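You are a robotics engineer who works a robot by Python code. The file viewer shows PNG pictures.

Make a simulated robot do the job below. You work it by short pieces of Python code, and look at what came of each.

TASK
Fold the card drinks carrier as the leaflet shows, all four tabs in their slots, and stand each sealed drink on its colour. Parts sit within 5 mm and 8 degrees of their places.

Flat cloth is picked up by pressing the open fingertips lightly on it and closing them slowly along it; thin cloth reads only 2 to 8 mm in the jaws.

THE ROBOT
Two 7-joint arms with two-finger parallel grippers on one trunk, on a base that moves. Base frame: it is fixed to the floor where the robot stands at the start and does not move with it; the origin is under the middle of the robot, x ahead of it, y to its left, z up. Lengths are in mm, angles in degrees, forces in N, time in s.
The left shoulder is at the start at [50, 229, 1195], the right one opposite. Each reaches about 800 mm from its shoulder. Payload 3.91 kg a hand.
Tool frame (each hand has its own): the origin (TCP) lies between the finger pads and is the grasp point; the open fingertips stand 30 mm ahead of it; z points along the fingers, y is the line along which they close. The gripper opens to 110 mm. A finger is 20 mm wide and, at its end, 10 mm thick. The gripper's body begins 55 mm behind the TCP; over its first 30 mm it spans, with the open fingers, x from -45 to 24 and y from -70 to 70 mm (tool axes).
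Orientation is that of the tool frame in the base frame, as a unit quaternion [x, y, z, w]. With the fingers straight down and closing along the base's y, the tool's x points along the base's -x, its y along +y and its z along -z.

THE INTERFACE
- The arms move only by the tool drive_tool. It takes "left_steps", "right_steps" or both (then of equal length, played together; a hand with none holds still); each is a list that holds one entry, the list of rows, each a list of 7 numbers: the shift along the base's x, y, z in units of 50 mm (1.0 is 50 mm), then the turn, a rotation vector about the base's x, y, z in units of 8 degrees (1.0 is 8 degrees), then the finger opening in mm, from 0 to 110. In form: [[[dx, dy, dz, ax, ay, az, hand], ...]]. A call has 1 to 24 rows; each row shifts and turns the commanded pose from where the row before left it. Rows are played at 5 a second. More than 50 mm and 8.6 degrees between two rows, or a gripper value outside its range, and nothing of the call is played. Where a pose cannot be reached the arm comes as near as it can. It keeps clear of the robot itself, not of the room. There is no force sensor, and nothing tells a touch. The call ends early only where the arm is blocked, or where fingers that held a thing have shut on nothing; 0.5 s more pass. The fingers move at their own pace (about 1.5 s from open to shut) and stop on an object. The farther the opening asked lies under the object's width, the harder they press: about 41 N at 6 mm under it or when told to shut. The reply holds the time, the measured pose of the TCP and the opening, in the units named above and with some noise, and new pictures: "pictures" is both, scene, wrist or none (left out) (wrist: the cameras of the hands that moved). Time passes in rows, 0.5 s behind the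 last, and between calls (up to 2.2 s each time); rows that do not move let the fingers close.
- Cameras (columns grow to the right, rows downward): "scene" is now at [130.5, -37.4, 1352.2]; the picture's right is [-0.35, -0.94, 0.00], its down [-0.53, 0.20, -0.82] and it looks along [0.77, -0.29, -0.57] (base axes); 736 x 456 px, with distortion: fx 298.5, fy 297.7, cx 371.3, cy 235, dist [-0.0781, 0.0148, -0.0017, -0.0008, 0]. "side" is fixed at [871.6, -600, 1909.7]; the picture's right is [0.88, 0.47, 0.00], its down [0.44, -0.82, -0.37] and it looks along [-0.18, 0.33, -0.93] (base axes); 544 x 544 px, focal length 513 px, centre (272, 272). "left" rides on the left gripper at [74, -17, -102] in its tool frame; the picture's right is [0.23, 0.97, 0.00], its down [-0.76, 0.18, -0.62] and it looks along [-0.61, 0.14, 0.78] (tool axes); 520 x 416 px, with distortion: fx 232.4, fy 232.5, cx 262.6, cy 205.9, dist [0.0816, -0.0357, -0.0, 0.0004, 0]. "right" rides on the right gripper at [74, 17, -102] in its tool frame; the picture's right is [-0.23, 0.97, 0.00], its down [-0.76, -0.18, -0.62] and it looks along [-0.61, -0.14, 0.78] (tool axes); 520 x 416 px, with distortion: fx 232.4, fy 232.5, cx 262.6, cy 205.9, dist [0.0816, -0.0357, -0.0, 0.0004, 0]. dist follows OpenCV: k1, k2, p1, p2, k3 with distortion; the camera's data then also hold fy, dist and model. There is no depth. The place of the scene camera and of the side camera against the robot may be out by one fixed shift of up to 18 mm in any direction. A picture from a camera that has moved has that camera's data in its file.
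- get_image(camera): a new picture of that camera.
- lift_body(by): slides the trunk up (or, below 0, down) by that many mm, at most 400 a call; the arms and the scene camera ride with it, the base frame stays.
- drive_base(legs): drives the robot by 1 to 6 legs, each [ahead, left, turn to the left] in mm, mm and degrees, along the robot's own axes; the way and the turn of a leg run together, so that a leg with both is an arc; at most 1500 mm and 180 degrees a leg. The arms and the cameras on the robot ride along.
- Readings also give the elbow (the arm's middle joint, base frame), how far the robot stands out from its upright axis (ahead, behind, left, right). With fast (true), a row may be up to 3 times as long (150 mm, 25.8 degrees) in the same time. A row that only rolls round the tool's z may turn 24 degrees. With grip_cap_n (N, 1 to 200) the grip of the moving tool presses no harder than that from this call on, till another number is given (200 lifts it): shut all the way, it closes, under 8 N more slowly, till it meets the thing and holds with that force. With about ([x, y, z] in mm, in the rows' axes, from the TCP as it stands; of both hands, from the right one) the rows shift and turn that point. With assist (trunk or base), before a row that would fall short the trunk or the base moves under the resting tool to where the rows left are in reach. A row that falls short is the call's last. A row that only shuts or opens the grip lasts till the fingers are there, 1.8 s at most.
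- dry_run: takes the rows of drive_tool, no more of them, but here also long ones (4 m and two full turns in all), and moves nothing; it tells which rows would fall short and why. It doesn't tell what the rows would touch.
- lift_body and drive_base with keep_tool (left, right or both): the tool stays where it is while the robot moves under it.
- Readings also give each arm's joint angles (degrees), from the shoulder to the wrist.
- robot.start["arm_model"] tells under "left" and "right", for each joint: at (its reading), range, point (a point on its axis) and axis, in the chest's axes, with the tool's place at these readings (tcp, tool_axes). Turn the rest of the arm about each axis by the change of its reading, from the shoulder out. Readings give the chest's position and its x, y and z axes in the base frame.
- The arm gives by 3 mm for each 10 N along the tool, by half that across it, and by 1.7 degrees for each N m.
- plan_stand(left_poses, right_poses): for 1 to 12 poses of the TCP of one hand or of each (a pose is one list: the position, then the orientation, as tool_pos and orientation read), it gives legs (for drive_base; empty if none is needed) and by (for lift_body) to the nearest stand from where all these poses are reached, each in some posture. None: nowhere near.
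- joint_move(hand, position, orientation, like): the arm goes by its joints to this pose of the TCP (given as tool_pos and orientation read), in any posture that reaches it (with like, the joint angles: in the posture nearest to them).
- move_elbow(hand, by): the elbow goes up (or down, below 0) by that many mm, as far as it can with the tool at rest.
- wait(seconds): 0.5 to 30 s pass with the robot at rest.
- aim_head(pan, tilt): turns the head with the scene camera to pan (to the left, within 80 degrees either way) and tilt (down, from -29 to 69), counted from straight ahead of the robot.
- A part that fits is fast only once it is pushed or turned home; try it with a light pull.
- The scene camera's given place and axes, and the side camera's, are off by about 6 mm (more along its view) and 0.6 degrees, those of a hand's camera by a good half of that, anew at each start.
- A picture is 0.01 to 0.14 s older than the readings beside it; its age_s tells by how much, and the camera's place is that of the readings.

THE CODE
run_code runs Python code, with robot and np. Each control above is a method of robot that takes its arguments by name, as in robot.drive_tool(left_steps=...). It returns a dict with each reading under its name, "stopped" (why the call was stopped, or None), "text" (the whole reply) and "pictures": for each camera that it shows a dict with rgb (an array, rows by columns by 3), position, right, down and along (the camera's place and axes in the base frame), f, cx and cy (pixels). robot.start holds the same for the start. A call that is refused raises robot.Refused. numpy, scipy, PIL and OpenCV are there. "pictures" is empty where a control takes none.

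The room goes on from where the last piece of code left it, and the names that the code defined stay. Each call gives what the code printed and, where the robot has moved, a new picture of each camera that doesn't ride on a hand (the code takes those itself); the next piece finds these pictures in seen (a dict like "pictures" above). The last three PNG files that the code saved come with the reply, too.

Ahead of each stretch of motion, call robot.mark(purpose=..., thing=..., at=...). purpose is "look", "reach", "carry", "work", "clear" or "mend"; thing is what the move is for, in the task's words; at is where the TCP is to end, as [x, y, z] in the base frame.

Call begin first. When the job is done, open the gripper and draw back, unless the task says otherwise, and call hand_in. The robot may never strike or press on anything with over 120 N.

Request:
begin()

```text
The code runs in /workdir/runs/start0.
clock: 0.0
left_tool_pos: [351.8, 13.9, 1098.8]
left_orientation: [0.0, 1.0, 0.001, 0.0]
left_grip_width: 110.0
left_joint angles: [98.0, 18.7, -80.6, 109.9, -78.7, 98.6, -87.3]
left_elbow: [346.1, 311.8, 1238.4]
right_tool_pos: [351.4, -382.4, 1179.7]
right_orientation: [0.0, 1.0, -0.001, 0.0]
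right_grip_width: 110.1
right_joint angles: [-6.6, 113.6, 24.8, 110.2, -61.8, 97.0, -151.4]
right_elbow: [82.9, -509.6, 1323.5]
trunk travel left (down, up): [-415.0, 88.0]
robot x, y, heading: [-1.7, 0.5, 0.1]
stands out: [410.0, 295.0, 365.0, 581.0]
chest position: [0.2, -0.1, 1195.7]
chest axes: [[1.0, 0.0, 0.0], [0.0, 1.0, 0.0], [0.0, 0.0, 1.0]]
head pan, tilt: [-20.3, 34.6]
at 0 s; pictures: scene, side
```

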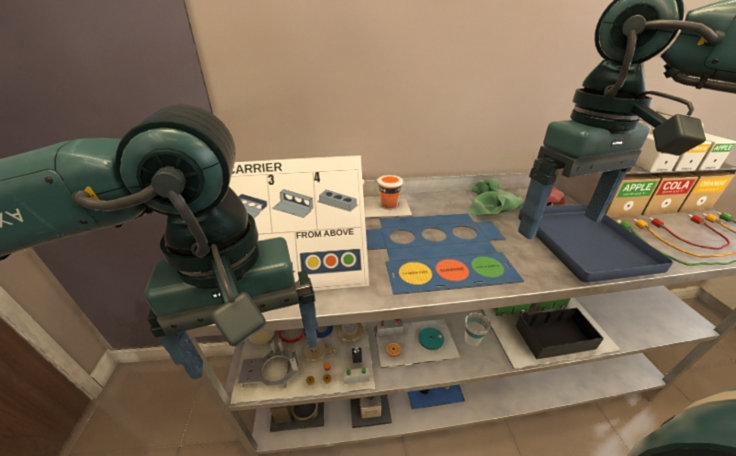

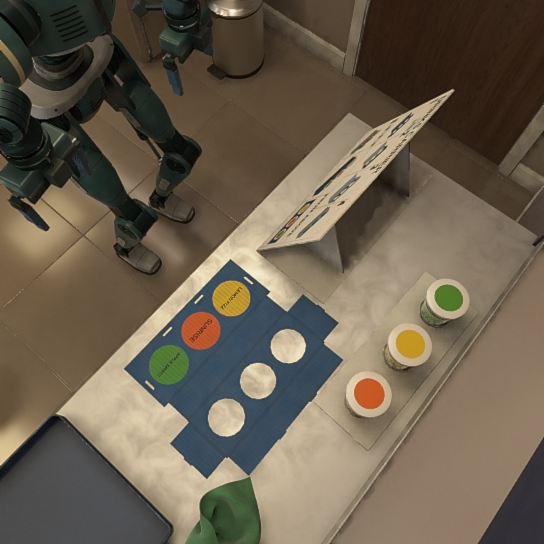

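```python
from PIL import Image
import cv2, json
print(robot.start.keys())
print(robot.start['arm_model'])
P={}
for c in ['scene','side','left','right']:
    r=robot.get_image(camera=c)
    P[c]=r['pictures'][c]
    print(c,{k:v for k,v in P[c].items() if k!='rgb'})
def sv(p,name,box=None,s=2):
    im=p['rgb'] if isinstance(p,dict) else p
    if box: im=im[box[1]:box[3],box[0]:box[2]]
    im=cv2.resize(im,None,fx=s,fy=s,interpolation=cv2.INTER_CUBIC)
    Image.fromarray(im).save(name)
sv(P['scene'],'a.png',(200,130,560,320),4)
sv(P['left'],'b.png')
sv(P['right'],'c.png')
```

```text
dict_keys(['stopped', 'text', 'clock', 'left_tool_pos', 'left_orientation', 'left_grip_width', 'left_joint angles', 'left_elbow', 'right_tool_pos', 'right_orientation', 'right_grip_width', 'right_joint angles', 'right_elbow', 'trunk travel left (down, up)', 'robot x, y, heading', 'stands out', 'chest position', 'chest axes', 'head pan, tilt', 'pictures', 'arm_model'])
{'left': {'at': [97.99, 18.68, -80.56, 109.91, -78.68, 98.58, -87.28], 'range': [[-66.0, 170.0], [-23.0, 147.0], [-147.0, 147.0], [2.0, 144.0], [-164.0, 164.0], [-115.0, 115.0], [-172.0, 172.0]], 'point': [[50.0, 164.6, 0.0], [50.0, 229.0, 0.0], [137.2, 258.8, 12.2], [346.6, 309.6, 44.9], [361.7, 214.5, 63.1], [352.2, 13.0, 93.6], [352.2, 13.0, 38.6]], 'axis': [[0.0, -1.0, 0.0], [-0.139, 0.0, 0.9903], [-0.9381, -0.3204, -0.1316], [0.1891, -0.1554, -0.9696], [0.0467, 0.9877, -0.1492], [0.9989, -0.0473, 0.0], [0.0, 0.0, 1.0]], 'slides': [False, False, False, False, False, False, False], 'tcp': [352.2, 13.0, -96.4], 'tool_axes': [[-1.0, -0.0001, 0.0], [-0.0001, 1.0, 0.0], [0.0, 0.0, -1.0]]}, 'right': {'at': [-6.65, 113.64, 24.83, 110.22, -61.77, 97.02, -151.44], 'range': [[-66.0, 170.0], [-23.0, 147.0], [-147.0, 147.0], [2.0, 144.0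], [-164.0, 164.0], [-115.0, 115.0], [-172.0, 172.0]], 'point': [[50.0, -164.6, 0.0], [50.0, -229.0, 0.0], [54.3, -314.2, 37.0], [83.3, -509.6, 129.0], [174.4, -480.1, 150.1], [352.2, -383.2, 175.1], [352.2, -383.2, 120.1]], 'axis': [[0.0, -1.0, 0.0], [-0.9933, 0.0, 0.1158], [0.0464, -0.9161, 0.3983], [-0.3209, 0.3639, 0.8744], [0.8716, 0.4747, 0.1223], [-0.4783, 0.8782, 0.0], [0.0002, 0.0001, -1.0]], 'slides': [False, False, False, False, False, False, False], 'tcp': [352.2, -383.2, -14.9], 'tool_axes': [[-1.0, -0.0002, -0.0002], [-0.0002, 1.0, 0.0001], [0.0002, 0.0001, -1.0]]}}
scene {'position': array([ 130.5,  -37.4, 1352.2]), 'right': array([-0.347 , -0.9379,  0.    ]), 'down': array([-0.5327,  0.1971, -0.823 ]), 'along': array([ 0.7719, -0.2856, -0.568 ]), 'f': 298.5, 'cx': 371.3, 'cy': 235.0, 'fy': 297.7, 'dist': array([-0.0781,  0.0148, -0.0017, -0.0008,  0.    ]), 'model': 'radial', 'age_s': 0.03}
side {'position': array([ 871.6, -600. , 1909.7]), 'right': array([0.8824, 0.4705, 0.    ]), 'down': array([ 0.4363, -0.8184, -0.3741]), 'along': array([-0.176 ,  0.3301, -0.9274]), 'f': 513.4, 'cx': 272.0, 'cy': 272.0, 'age_s': 0.082}
left {'position': array([ 277.8,   -6. , 1200.1]), 'right': array([-2.279e-01,  9.737e-01,  1.000e-04]), 'down': array([0.7616, 0.1782, 0.6231]), 'along': array([ 0.6067,  0.1421, -0.7822]), 'f': 232.4, 'cx': 262.6, 'cy': 205.9, 'fy': 232.5, 'dist': array([ 0.0816, -0.0357, -0.    ,  0.0004,  0.    ]), 'model': 'radial', 'age_s': 0.019}
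right {'position': array([ 277.6, -367.2, 1282.7]), 'right': array([2.273e-01, 9.738e-01, 4.000e-04]), 'down': array([ 0.7615, -0.178 ,  0.6232]), 'along': array([ 0.6071, -0.1413, -0.7821]), 'f': 232.4, 'cx': 262.6, 'cy': 205.9, 'fy': 232.5, 'dist': array([ 0.0816, -0.0357, -0.    ,  0.0004,  0.    ]), 'model': 'radial', 'age_s': 0.027}
at 0 s; pictures: a.png, b.png, c.png
```

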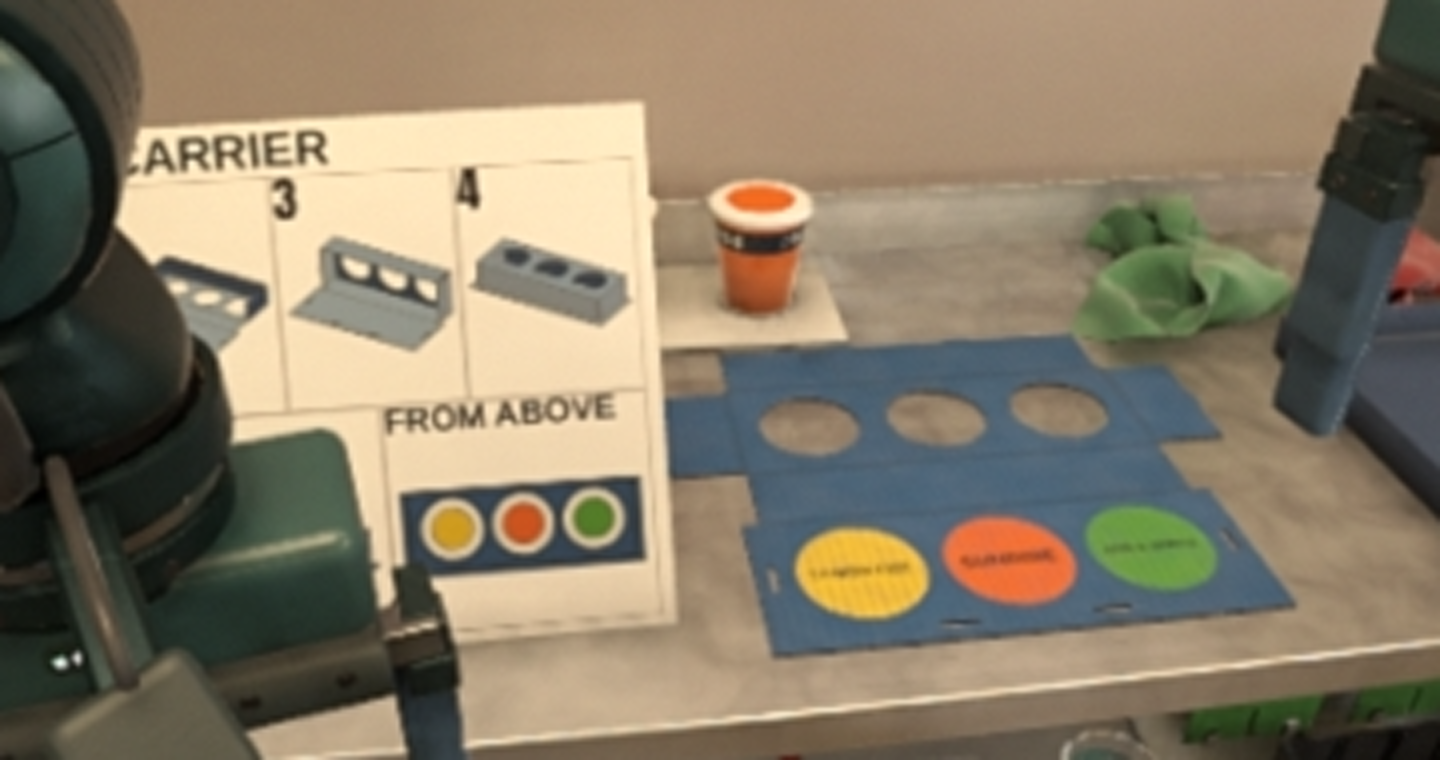

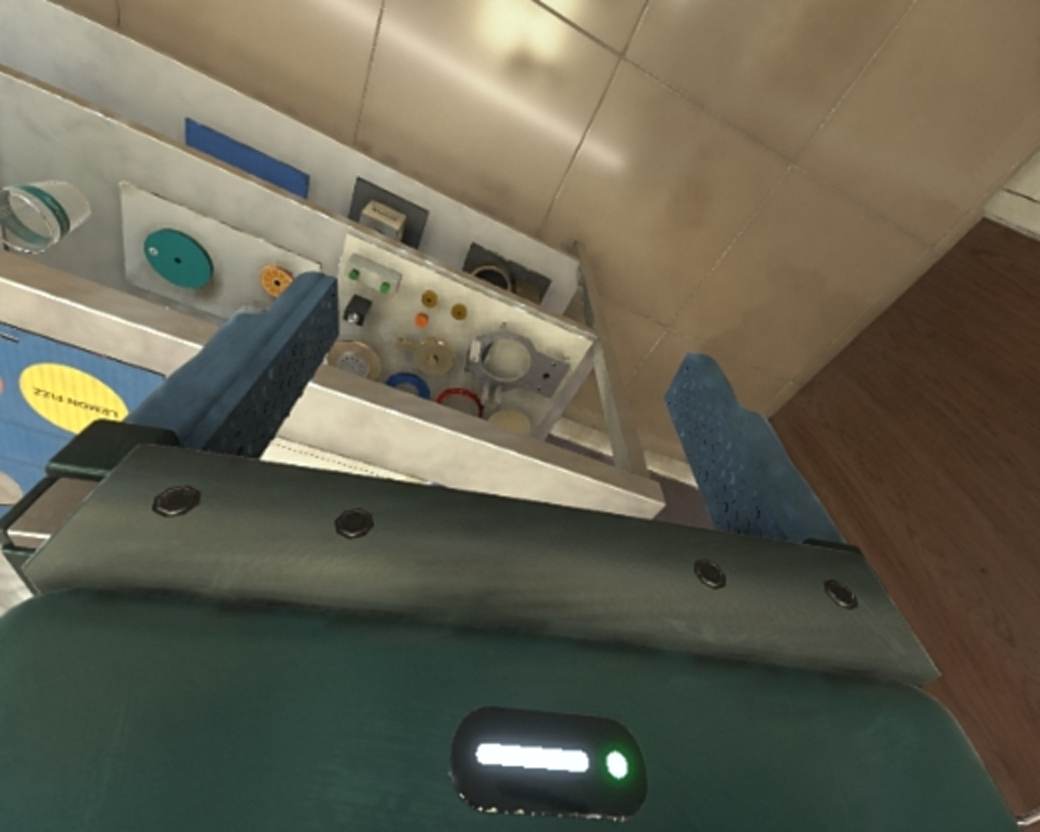

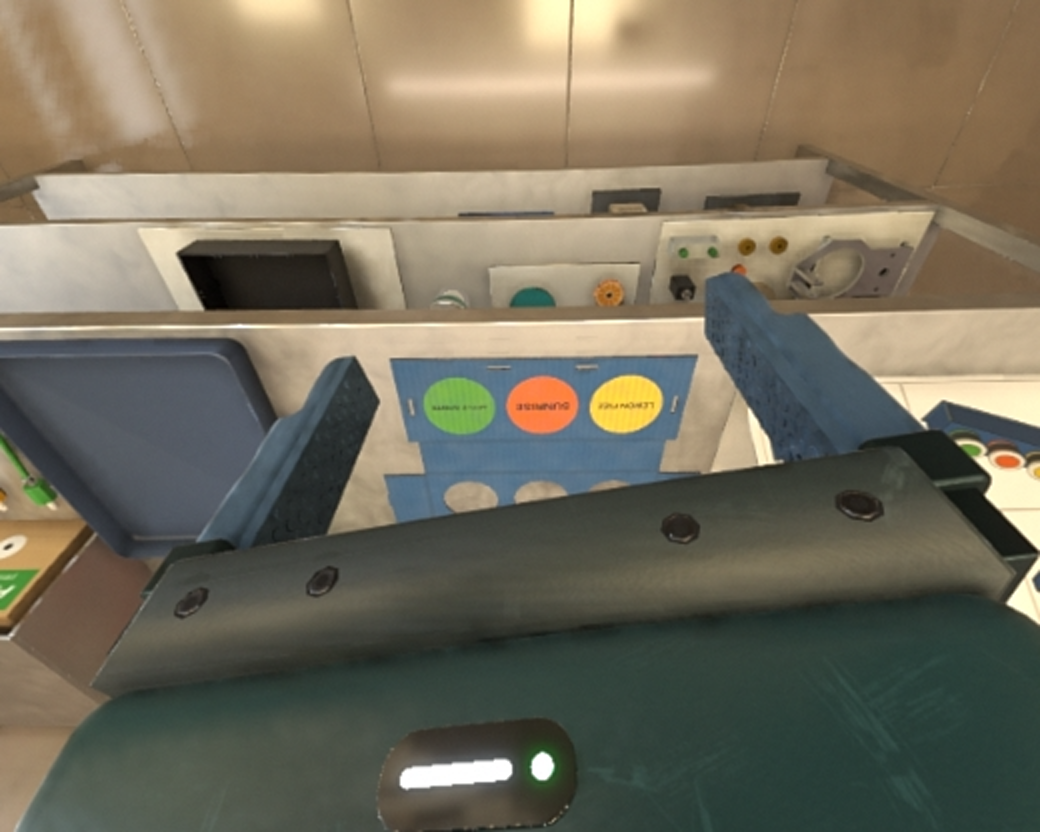

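```python
sv(P['side'],'a.png',(110,245,360,495),5)
sv(P['side'],'b.png',(240,70,490,320),5)
sv(P['side'],'c.png',(310,250,510,460),5)
```

```text
at 0 s; pictures: a.png, b.png, c.png
```

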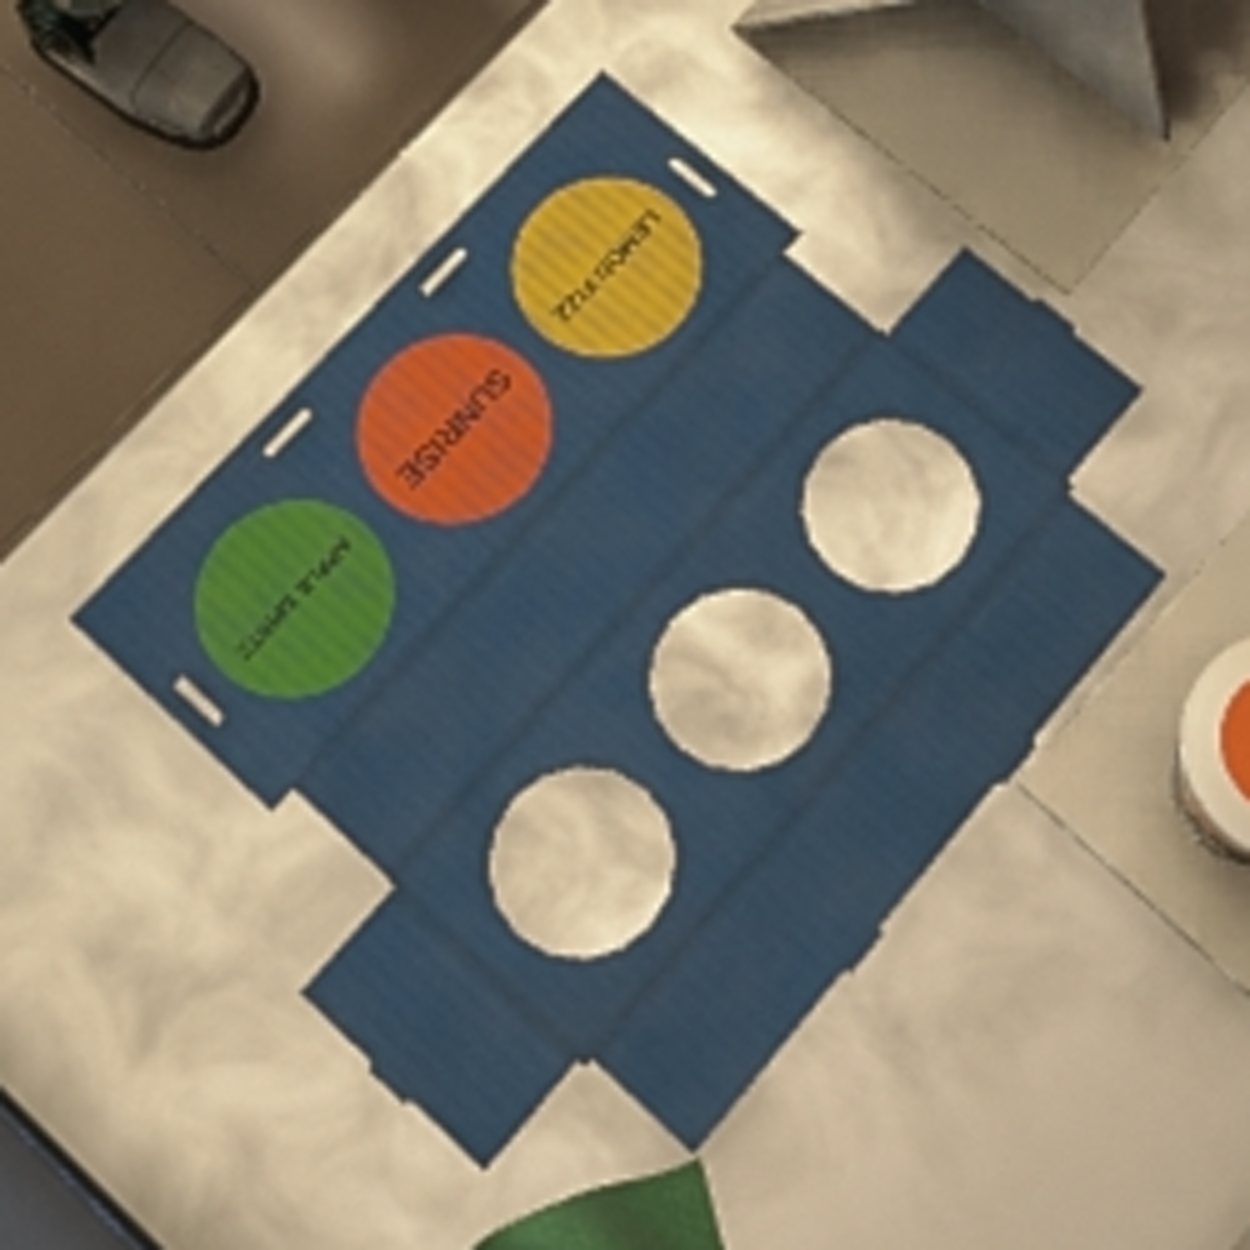

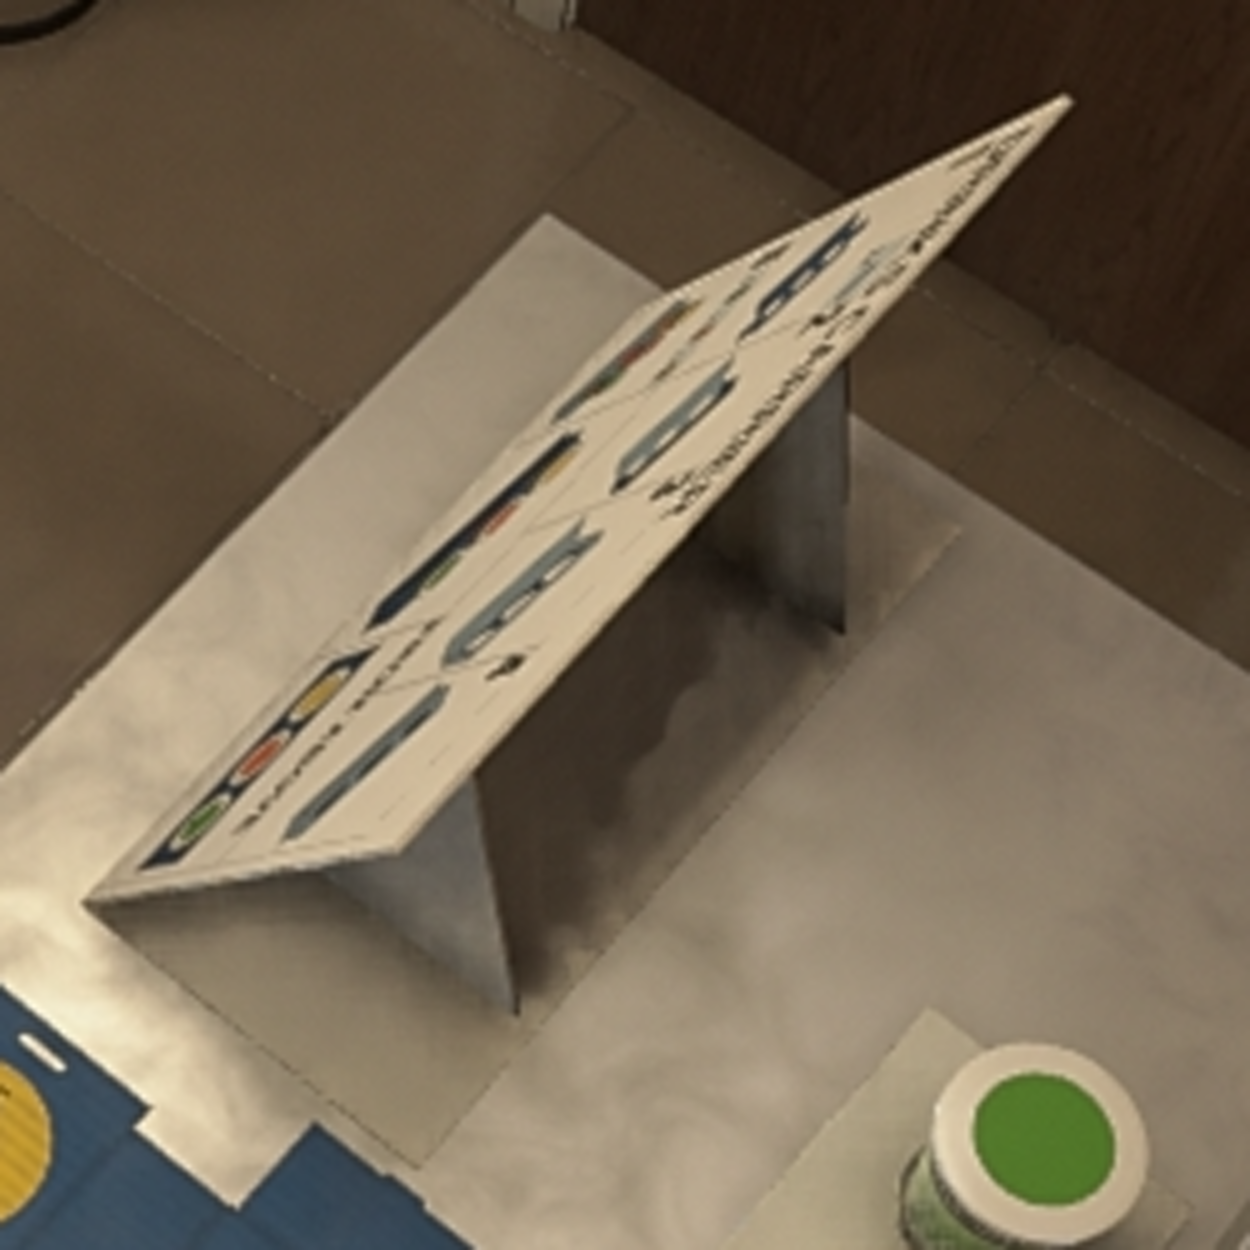

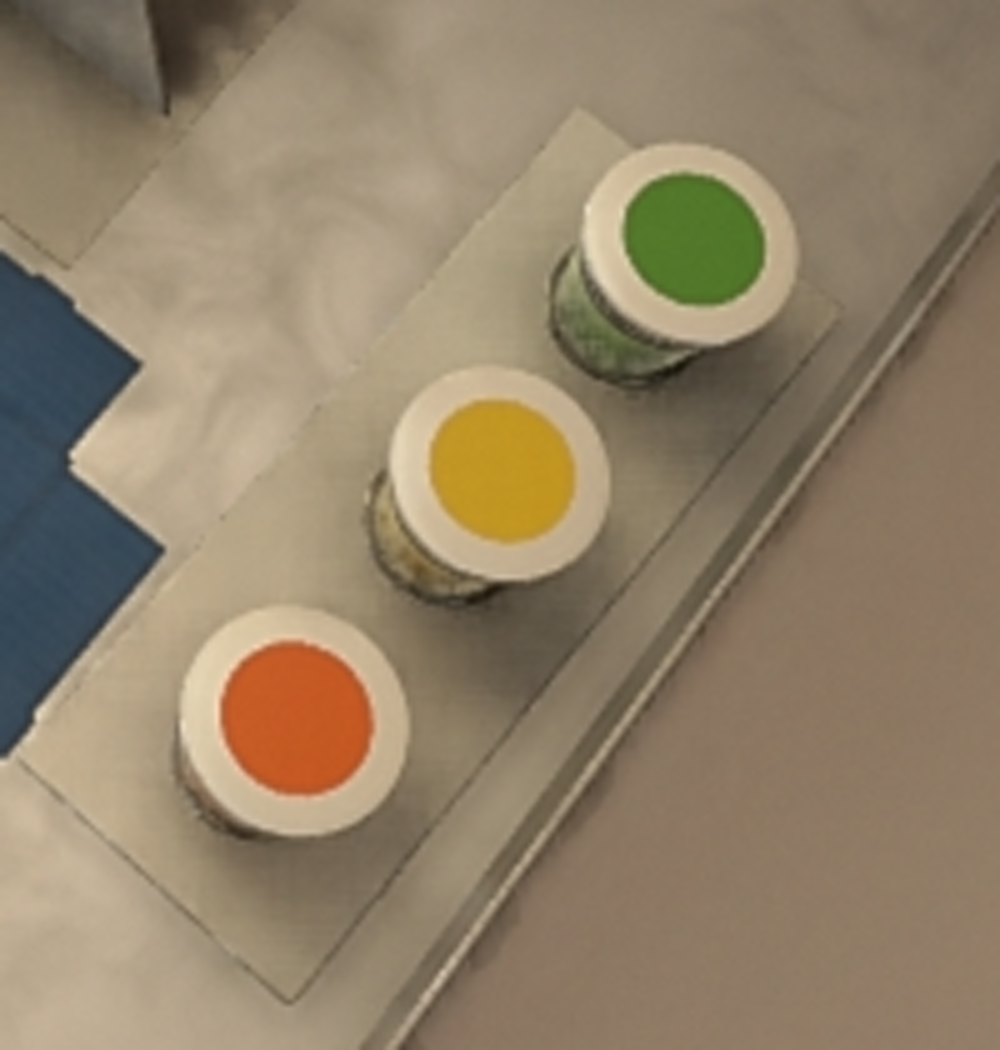

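```python
from scipy.spatial.transform import Rotation as Rot
from scipy.optimize import least_squares
np.set_printoptions(precision=1,suppress=True,linewidth=150)
def KD(p):
    K=np.array([[p['f'],0,p['cx']],[0,p.get('fy',p['f']),p['cy']],[0,0,1.]])
    D=np.array(p.get('dist',np.zeros(5)),float)
    return K,D
def RM(p):
    M=np.array([p['right'],p['down'],p['along']],float)
    u,s,vt=np.linalg.svd(M); return u@vt
def ray(p,uv):
    K,D=KD(p)
    n=cv2.undistortPointsIter(np.array([[uv]],float),K,D,None,None,(3,50,1e-9))[0,0]
    d=RM(p).T@np.array([n[0],n[1],1]); return np.array(p['position'],float),d/np.linalg.norm(d)
def proj(p,X):
    K,D=KD(p); X=np.atleast_2d(np.array(X,float))
    Xc=(X-p['position'])@RM(p).T
    return cv2.projectPoints(Xc.reshape(-1,1,3),np.zeros(3),np.zeros(3),K,D)[0][:,0]
def onz(p,uv,z):
    o,d=ray(p,uv); return o+d*(z-o[2])/d[2]
def tri(obs):
    A=np.zeros((3,3));b=np.zeros(3);rs=[]
    for p,uv in obs:
        o,d=ray(p,uv);M=np.eye(3)-np.outer(d,d);A+=M;b+=M@o;rs.append((o,M))
    X=np.linalg.solve(A,b); return X,[round(float(np.linalg.norm(M@(X-o))),1) for o,M in rs]
def uz(uv,box,s): return (box[0]+(uv[0]+.5)/s-.5, box[1]+(uv[1]+.5)/s-.5)
S=lambda u,v: uz((u,v),(110,245),5)
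C=lambda u,v: uz((u,v),(200,130),4)
Rr=lambda u,v: uz((u,v),(0,0),2)
pts={'base FL':(S(603,71),C(773,657),Rr(698,355)),
'base FR':(S(71,618),C(1295,605),Rr(391,359)),
'base BL':(S(802,234),C(745,526),Rr(676,439)),
'base BR':(S(272,809),C(1212,489),Rr(409,442)),
'yellow':(S(607,267),C(862,573),Rr(627,404)),
'orange':(S(454,428),C(1009,560),Rr(543,404)),
'green':(S(295,598),C(1151,547),Rr(459,405)),
'farR':(S(696,1153),C(1073,335),None),
'farL':(S(1165,575),C(720,353),None),
'flapR near':(S(302,992),C(1222,437),Rr(385,475)),
'flapR far':(S(485,1170),C(1168,366),None),
'cup':(uz((297,717),(310,250),5),C(761,199),None),
'leafTR':(uz((402,850),(240,70),5),C(645,101),None),
'leafBR':(uz((85,902),(240,70),5),C(676,622),None),
}
for k,(a,b,c) in pts.items():
    print(k,tri([(P['side'],a),(P['scene'],b)]), tri([(P['side'],a),(P['right'],c)]) if c else '')
```

```text
base FL (array([ 570.5, -246.2,  854.9]), [6.6, 6.6]) (array([ 574.7, -245.6,  857.7]), [4.0, 4.0])
base FR (array([ 496.3, -561.7,  853.6]), [7.5, 7.5]) (array([ 503.1, -560.7,  863.1]), [4.2, 4.2])
base BL (array([ 685.1, -274.6,  856. ]), [8.3, 8.3]) (array([ 689.6, -272.1,  858.9]), [3.8, 3.8])
base BR (array([ 609.7, -589.7,  854.2]), [10.0, 10.0]) (array([ 617.1, -586.6,  863.7]), [4.3, 4.3])
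yellow (array([ 617.4, -326.3,  855. ]), [7.3, 7.3]) (array([ 622.1, -324.7,  859.1]), [3.4, 3.4])
orange (array([ 595.4, -419. ,  854.7]), [7.4, 7.4]) (array([ 600.2, -417.9,  859.4]), [4.0, 4.0])
green (array([ 573.7, -512. ,  854.2]), [8.0, 8.0]) (array([ 579.2, -511.1,  860.7]), [4.7, 4.7])
farR (array([ 822. , -623.4,  853.6]), [11.3, 11.3]) 
farL (array([ 888.3, -337.3,  859.2]), [8.6, 8.6]) 
flapR near (array([ 658.3, -642.5,  852.5]), [8.8, 8.8]) (array([ 664.6, -639.1,  862.1]), [3.7, 3.7])
flapR far (array([ 753.4, -666.2,  853.7]), [11.2, 11.2]) 
cup (array([ 954.5, -396.3,  955.6]), [9.8, 9.8]) 
leafTR (array([ 762.8, -237.3, 1121.1]), [8.7, 8.7]) 
leafBR (array([ 613.3, -201.9,  859.1]), [7.2, 7.2])
at 0 s; pictures: none, as the robot has not moved
```

```python
ZT=858.
a=onz(P['side'],pts['base FL'][0],ZT);b=onz(P['side'],pts['base FR'][0],ZT)
print(np.degrees(np.arctan2(*(a-b)[:2])))
for c,i in (('scene',1),('right',2)):
    a=onz(P[c],pts['base FL'][i],ZT);b=onz(P[c],pts['base FR'][i],ZT);print(c,a,b,np.degrees(np.arctan2(*(a-b)[:2])),np.linalg.norm(a-b))
TH=np.radians(-13.0)
RT=Rot.from_rotvec([0,0,TH]).as_matrix()
W=lambda p: np.array(p,float)@RT.T   # table->base
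T=lambda p: np.array(p,float)@RT
def rect(p,z,u0,u1,v0,v1,s=2,name='a.png',grid=50):
    us=np.arange(u1,u0,-1/s);vs=np.arange(v1,v0,-1/s)
    U,V=np.meshgrid(us,vs,indexing='ij')
    X=W(np.stack([U.ravel(),V.ravel(),np.full(U.size,z)],1))
    K,D=KD(p);Xc=(X-p['position'])@RM(p).T
    x=Xc[:,0]/Xc[:,2];y=Xc[:,1]/Xc[:,2];r2=x*x+y*y;k=1+D[0]*r2+D[1]*r2*r2
    xd=x*k+2*D[2]*x*y+D[3]*(r2+2*x*x);yd=y*k+D[2]*(r2+2*y*y)+2*D[3]*x*y
    bad=(Xc[:,2]<=0)|(r2>3.2)
    mx=(K[0,0]*xd+K[0,2]);my=(K[1,1]*yd+K[1,2]);mx[bad]=-10
    im=cv2.remap(p['rgb'],mx.reshape(U.shape).astype('f4'),my.reshape(U.shape).astype('f4'),cv2.INTER_CUBIC)
    raw=im.copy()
    if grid:
        for u in np.arange(np.ceil(u0/grid)*grid,u1,grid):
            r=int(round((u1-u)*s));cv2.line(im,(0,r),(im.shape[1],r),(255,255,0),1);cv2.putText(im,str(int(u)),(2,r-2),0,.45,(255,0,0),1)
        for v in np.arange(np.ceil(v0/grid)*grid,v1,grid):
            c=int(round((v1-v)*s));cv2.line(im,(c,0),(c,im.shape[0]),(255,255,0),1);cv2.putText(im,str(int(v)),(c+2,12),0,.45,(255,0,0),1)
        im=cv2.addWeighted(im,.45,raw,.55,0)
    if name: Image.fromarray(im).save(name)
    return raw
rect(P['side'],ZT,520,1150,-750,400,1.2)
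rect(P['side'],ZT,590,980,-500,-40,3,'b.png',20)
for uv,z in (((194,215),30),((160,268),30),((200,150),450),((157,218),450)): print(onz(P['side'],uv,z))
for k in pts: print(k,T(onz(P['side'],pts[k][0],ZT)))
```

```text
12.701528027527825
scene [ 563.4 -249.9  858. ] [ 489.  -563.8  858. ] 13.346308403292081 322.65190850903343
right [ 573.4 -249.8  858. ] [ 504.1 -567.   858. ] 12.332221610216461 324.6788378443357
[110.9 141.5  30. ]
[ 115.4 -124.6   30. ]
[169.3 198.3 450. ]
[182.  -89.2 450. ]
base FL [ 614.3 -106.   858. ]
base FR [ 616.  -429.3  858. ]
base BL [ 732.2 -105.9  858. ]
base BR [ 733.1 -428.8  858. ]
yellow [ 678.5 -172.8  858. ]
orange [ 678.6 -268.   858. ]
green [ 679.5 -363.   858. ]
farR [ 946.4 -412.4  858. ]
farL [ 943.8 -120.   858. ]
flapR near [ 791.7 -469.9  858. ]
flapR far [ 889.9 -469.6  858. ]
cup [1026.  -138.6  858. ]
leafTR [735.6  62.5 858. ]
leafBR [644.4 -51.2 858. ]
at 0 s; pictures: a.png, b.png
```

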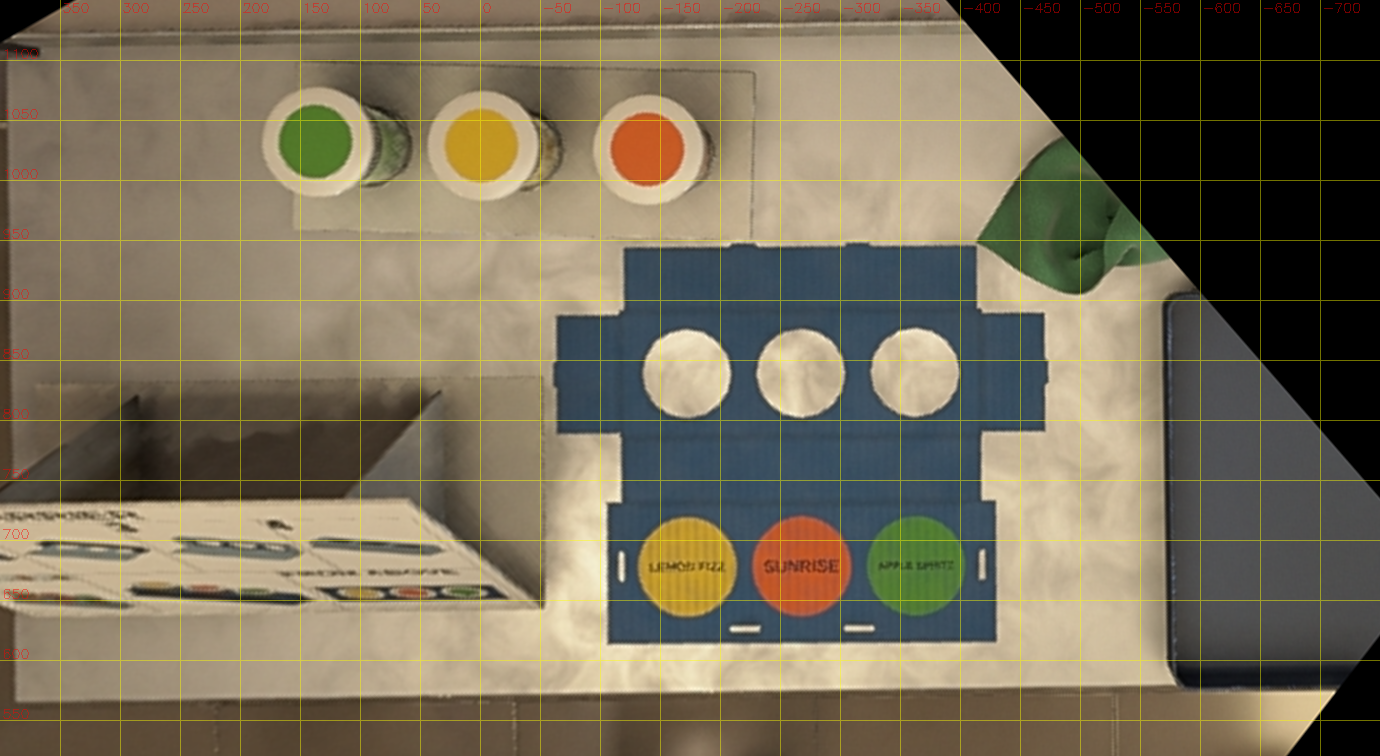

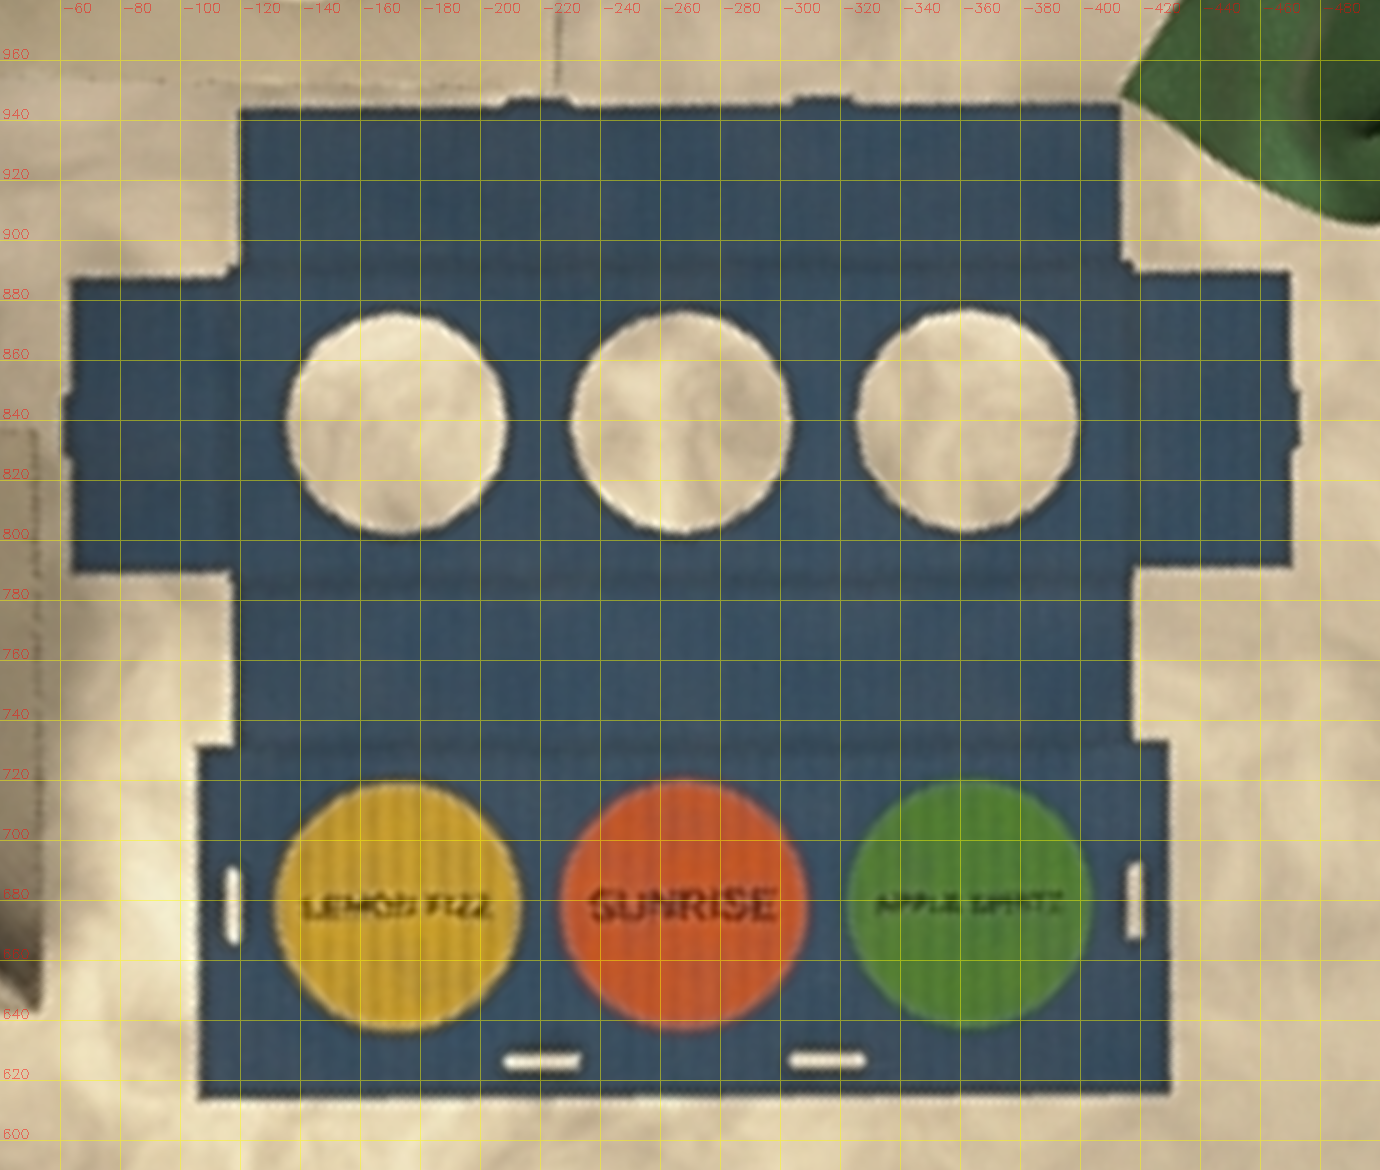

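```python
sv(P['side'],'a.png',(0,0,280,300),4)
sv(P['scene'],'b.png',None,2)
def quat(zdir,ydir):
    z=W(zdir);z/=np.linalg.norm(z);y=W(ydir);y-=z*(y@z);y/=np.linalg.norm(y)
    return Rot.from_matrix(np.stack([np.cross(y,z),y,z],1)).as_quat()
pose=lambda p,z,y:[float(a) for a in list(W(p))+list(quat(z,y))]
print(robot.plan_stand(right_poses=[pose([950,-330,890],[0,0,-1],[1,0,0])],left_poses=[pose([840,-220,890],[0,0,-1],[1,0,0])])['text'])
# shelf edges
print('mid shelf corner',[T(tri([(P['scene'],(230,405)),(P['right'],Rr(935,207))])[0])],tri([(P['scene'],(230,405)),(P['left'],Rr(595,340))]))
print('low shelf corner',[T(tri([(P['scene'],(256,451)),(P['right'],Rr(826,158))])[0])])
```

```text
legs: None
by: None
mid shelf corner [array([575.5, 340.4, 493.4])] (array([687.3, 226.6, 408.4]), [0.8, 0.8])
low shelf corner [array([576.8, 352. , 130.8])]
at 0 s; pictures: scene, side, a.png, b.png
```

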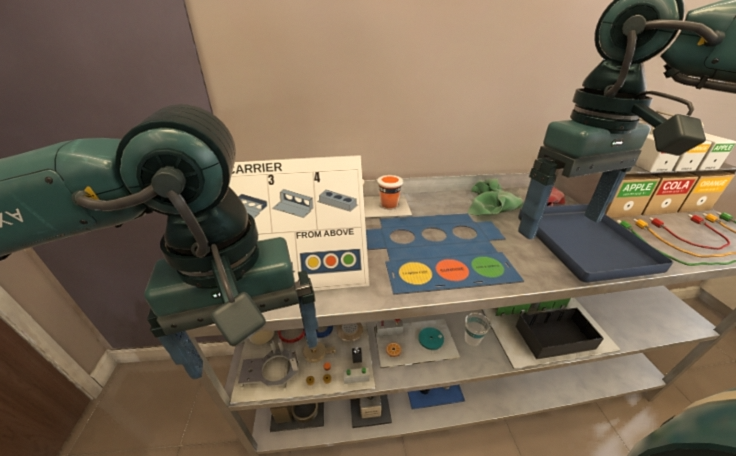

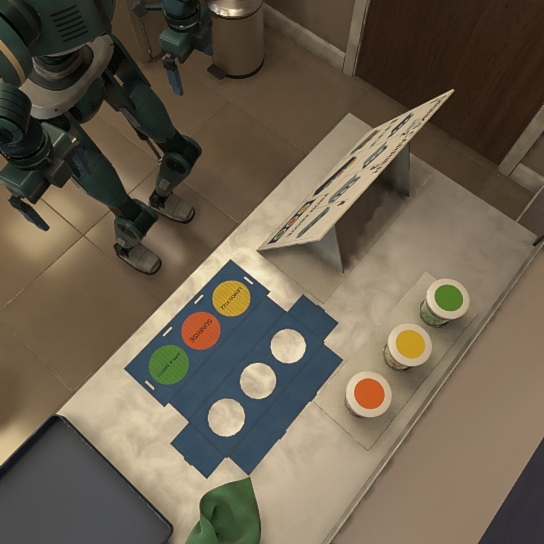

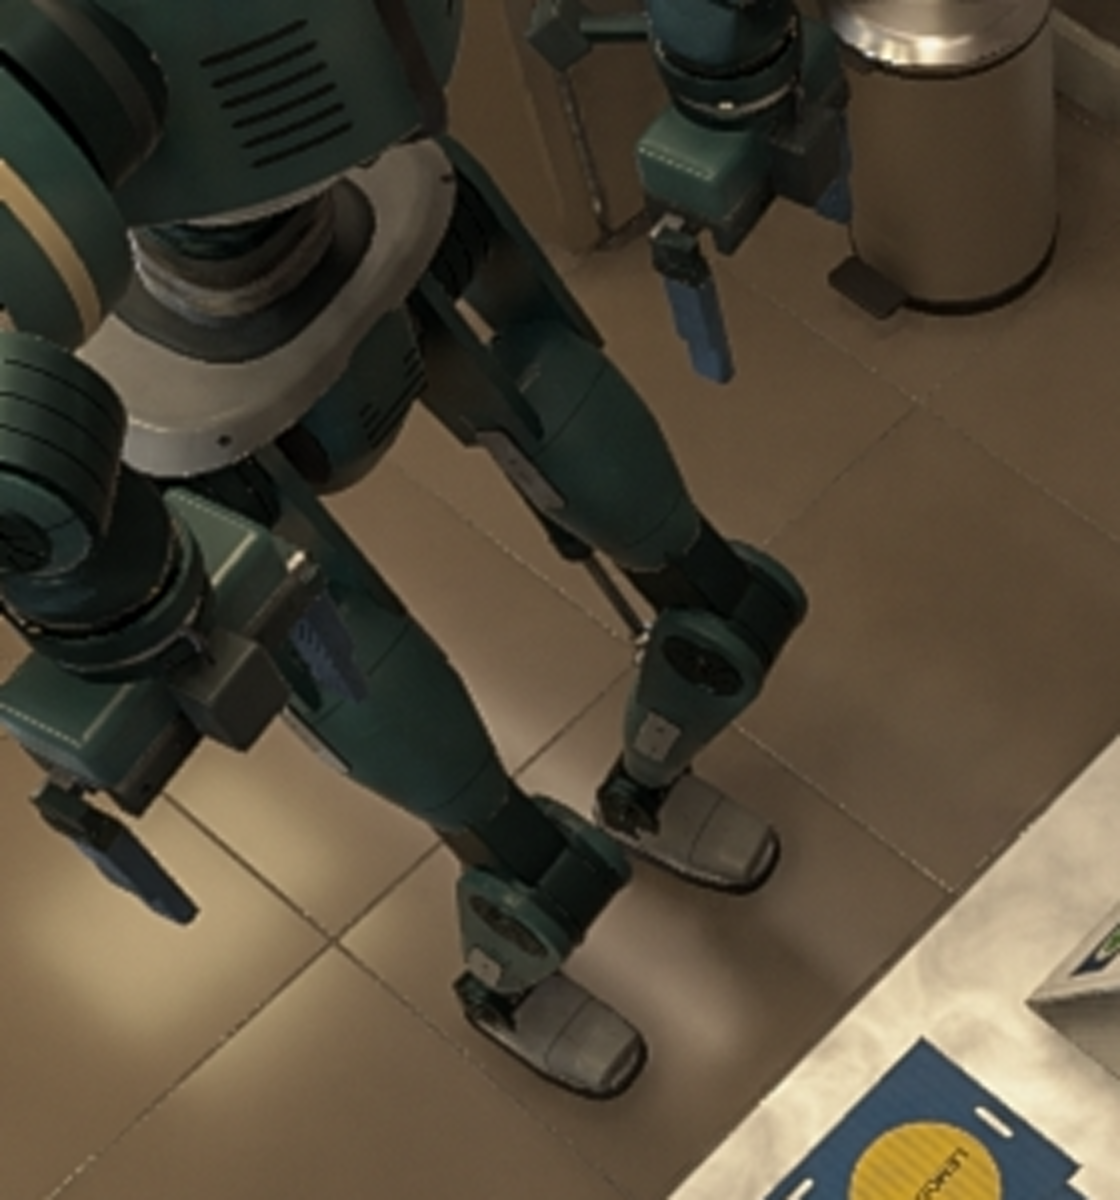

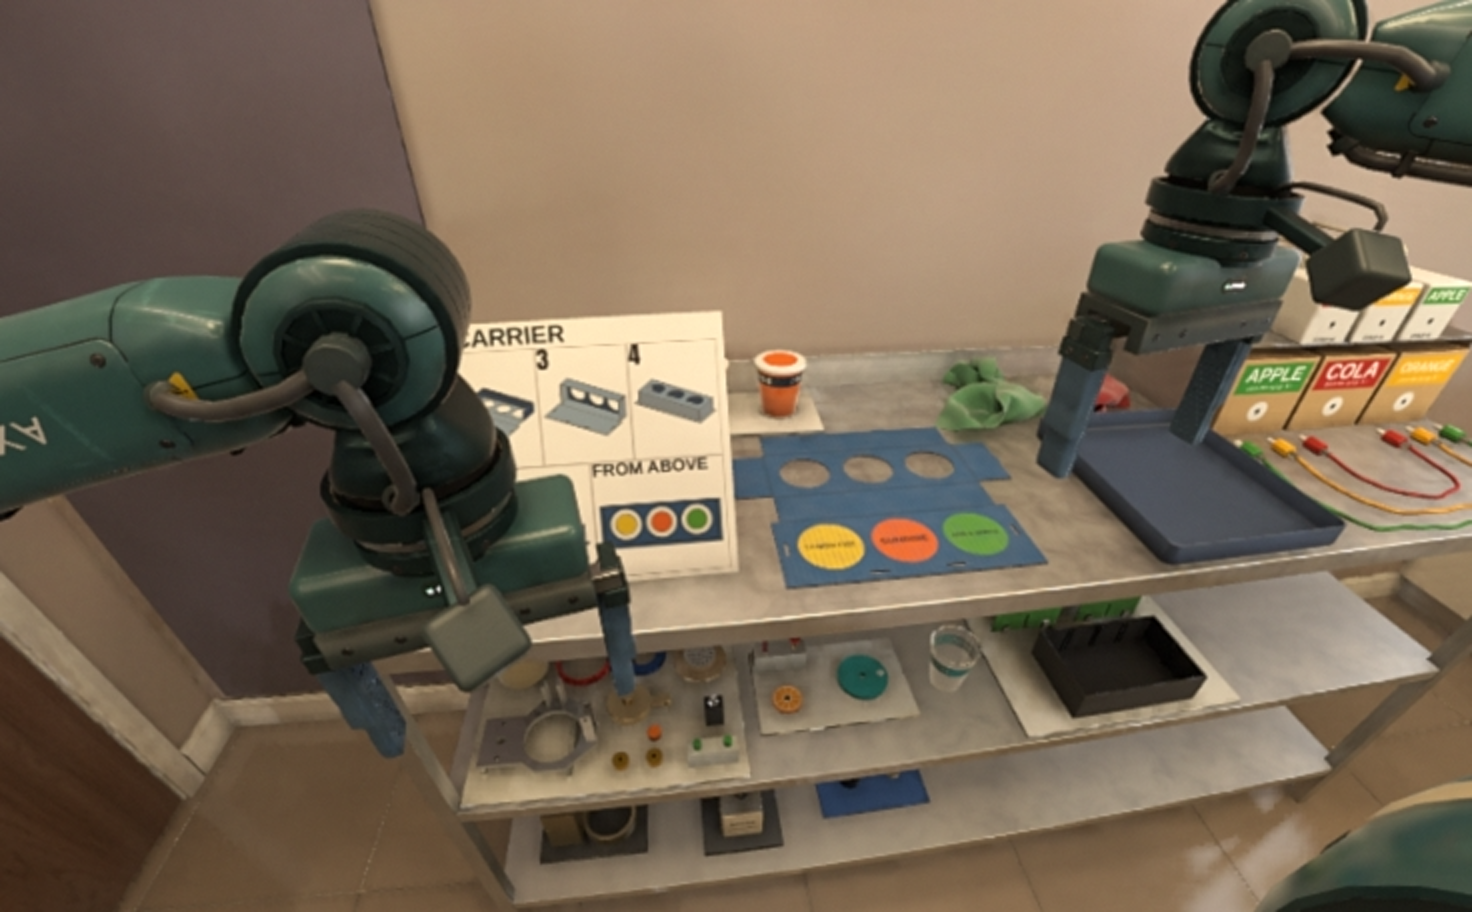

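```python
def leg_to(u,v,head,cur):
    x,y,h=cur; tgt=W([u,v,0])[:2]; d=tgt-np.array([x,y]); th=np.radians(head-h)
    a=np.radians(h)+th/2; k=np.sinc(th/2/np.pi)
    return [float((d[0]*np.cos(a)+d[1]*np.sin(a))/k),float((-d[0]*np.sin(a)+d[1]*np.cos(a))/k),float(head-h)]
lg=leg_to(335,-295,-13,robot.start['robot x, y, heading']);print(lg)
robot.mark(purpose='reach',thing='card drinks carrier',at=[float(a) for a in W([687,-281,1099])])
r=robot.drive_base(legs=[lg]);print(r['text']);last=r
for c in ['left','right']:
    P[c+'1']=robot.get_image(camera=c)['pictures'][c]
sv(P['left1'],'b.png');sv(P['right1'],'c.png')
```

```text
[301.5644627414426, -332.3171935588904, -13.1]
clock: 7.2
left_tool_pos: [572.7, -344.6, 1099.2]
left_orientation: [0.093, 0.996, 0.0, 0.0]
left_grip_width: 110.0
left_joint angles: [98.0, 18.7, -80.6, 109.9, -78.7, 98.6, -87.3]
left_elbow: [623.5, -52.1, 1240.6]
right_tool_pos: [499.6, -734.3, 1180.4]
right_orientation: [0.092, 0.996, 0.0, 0.0]
right_grip_width: 110.1
right_joint angles: [-6.6, 113.6, 24.8, 110.2, -61.8, 97.0, -151.4]
right_elbow: [210.0, -809.6, 1322.4]
trunk travel left (down, up): [-415.0, 88.0]
robot x, y, heading: [224.5, -288.8, -10.6]
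stands out: [410.0, 295.0, 365.0, 581.0]
chest position: [224.4, -292.0, 1195.5]
chest axes: [[0.9828, -0.1849, 0.0], [0.1849, 0.9828, 0.0], [0.0, 0.0, 1.0]]
head pan, tilt: [-20.3, 34.6]
stopped in leg 1: the robot was blocked (the scanner: something stands in the base's way); the commanded pose is now the measured one
at 7 s; pictures: scene, side, b.png, c.png
```

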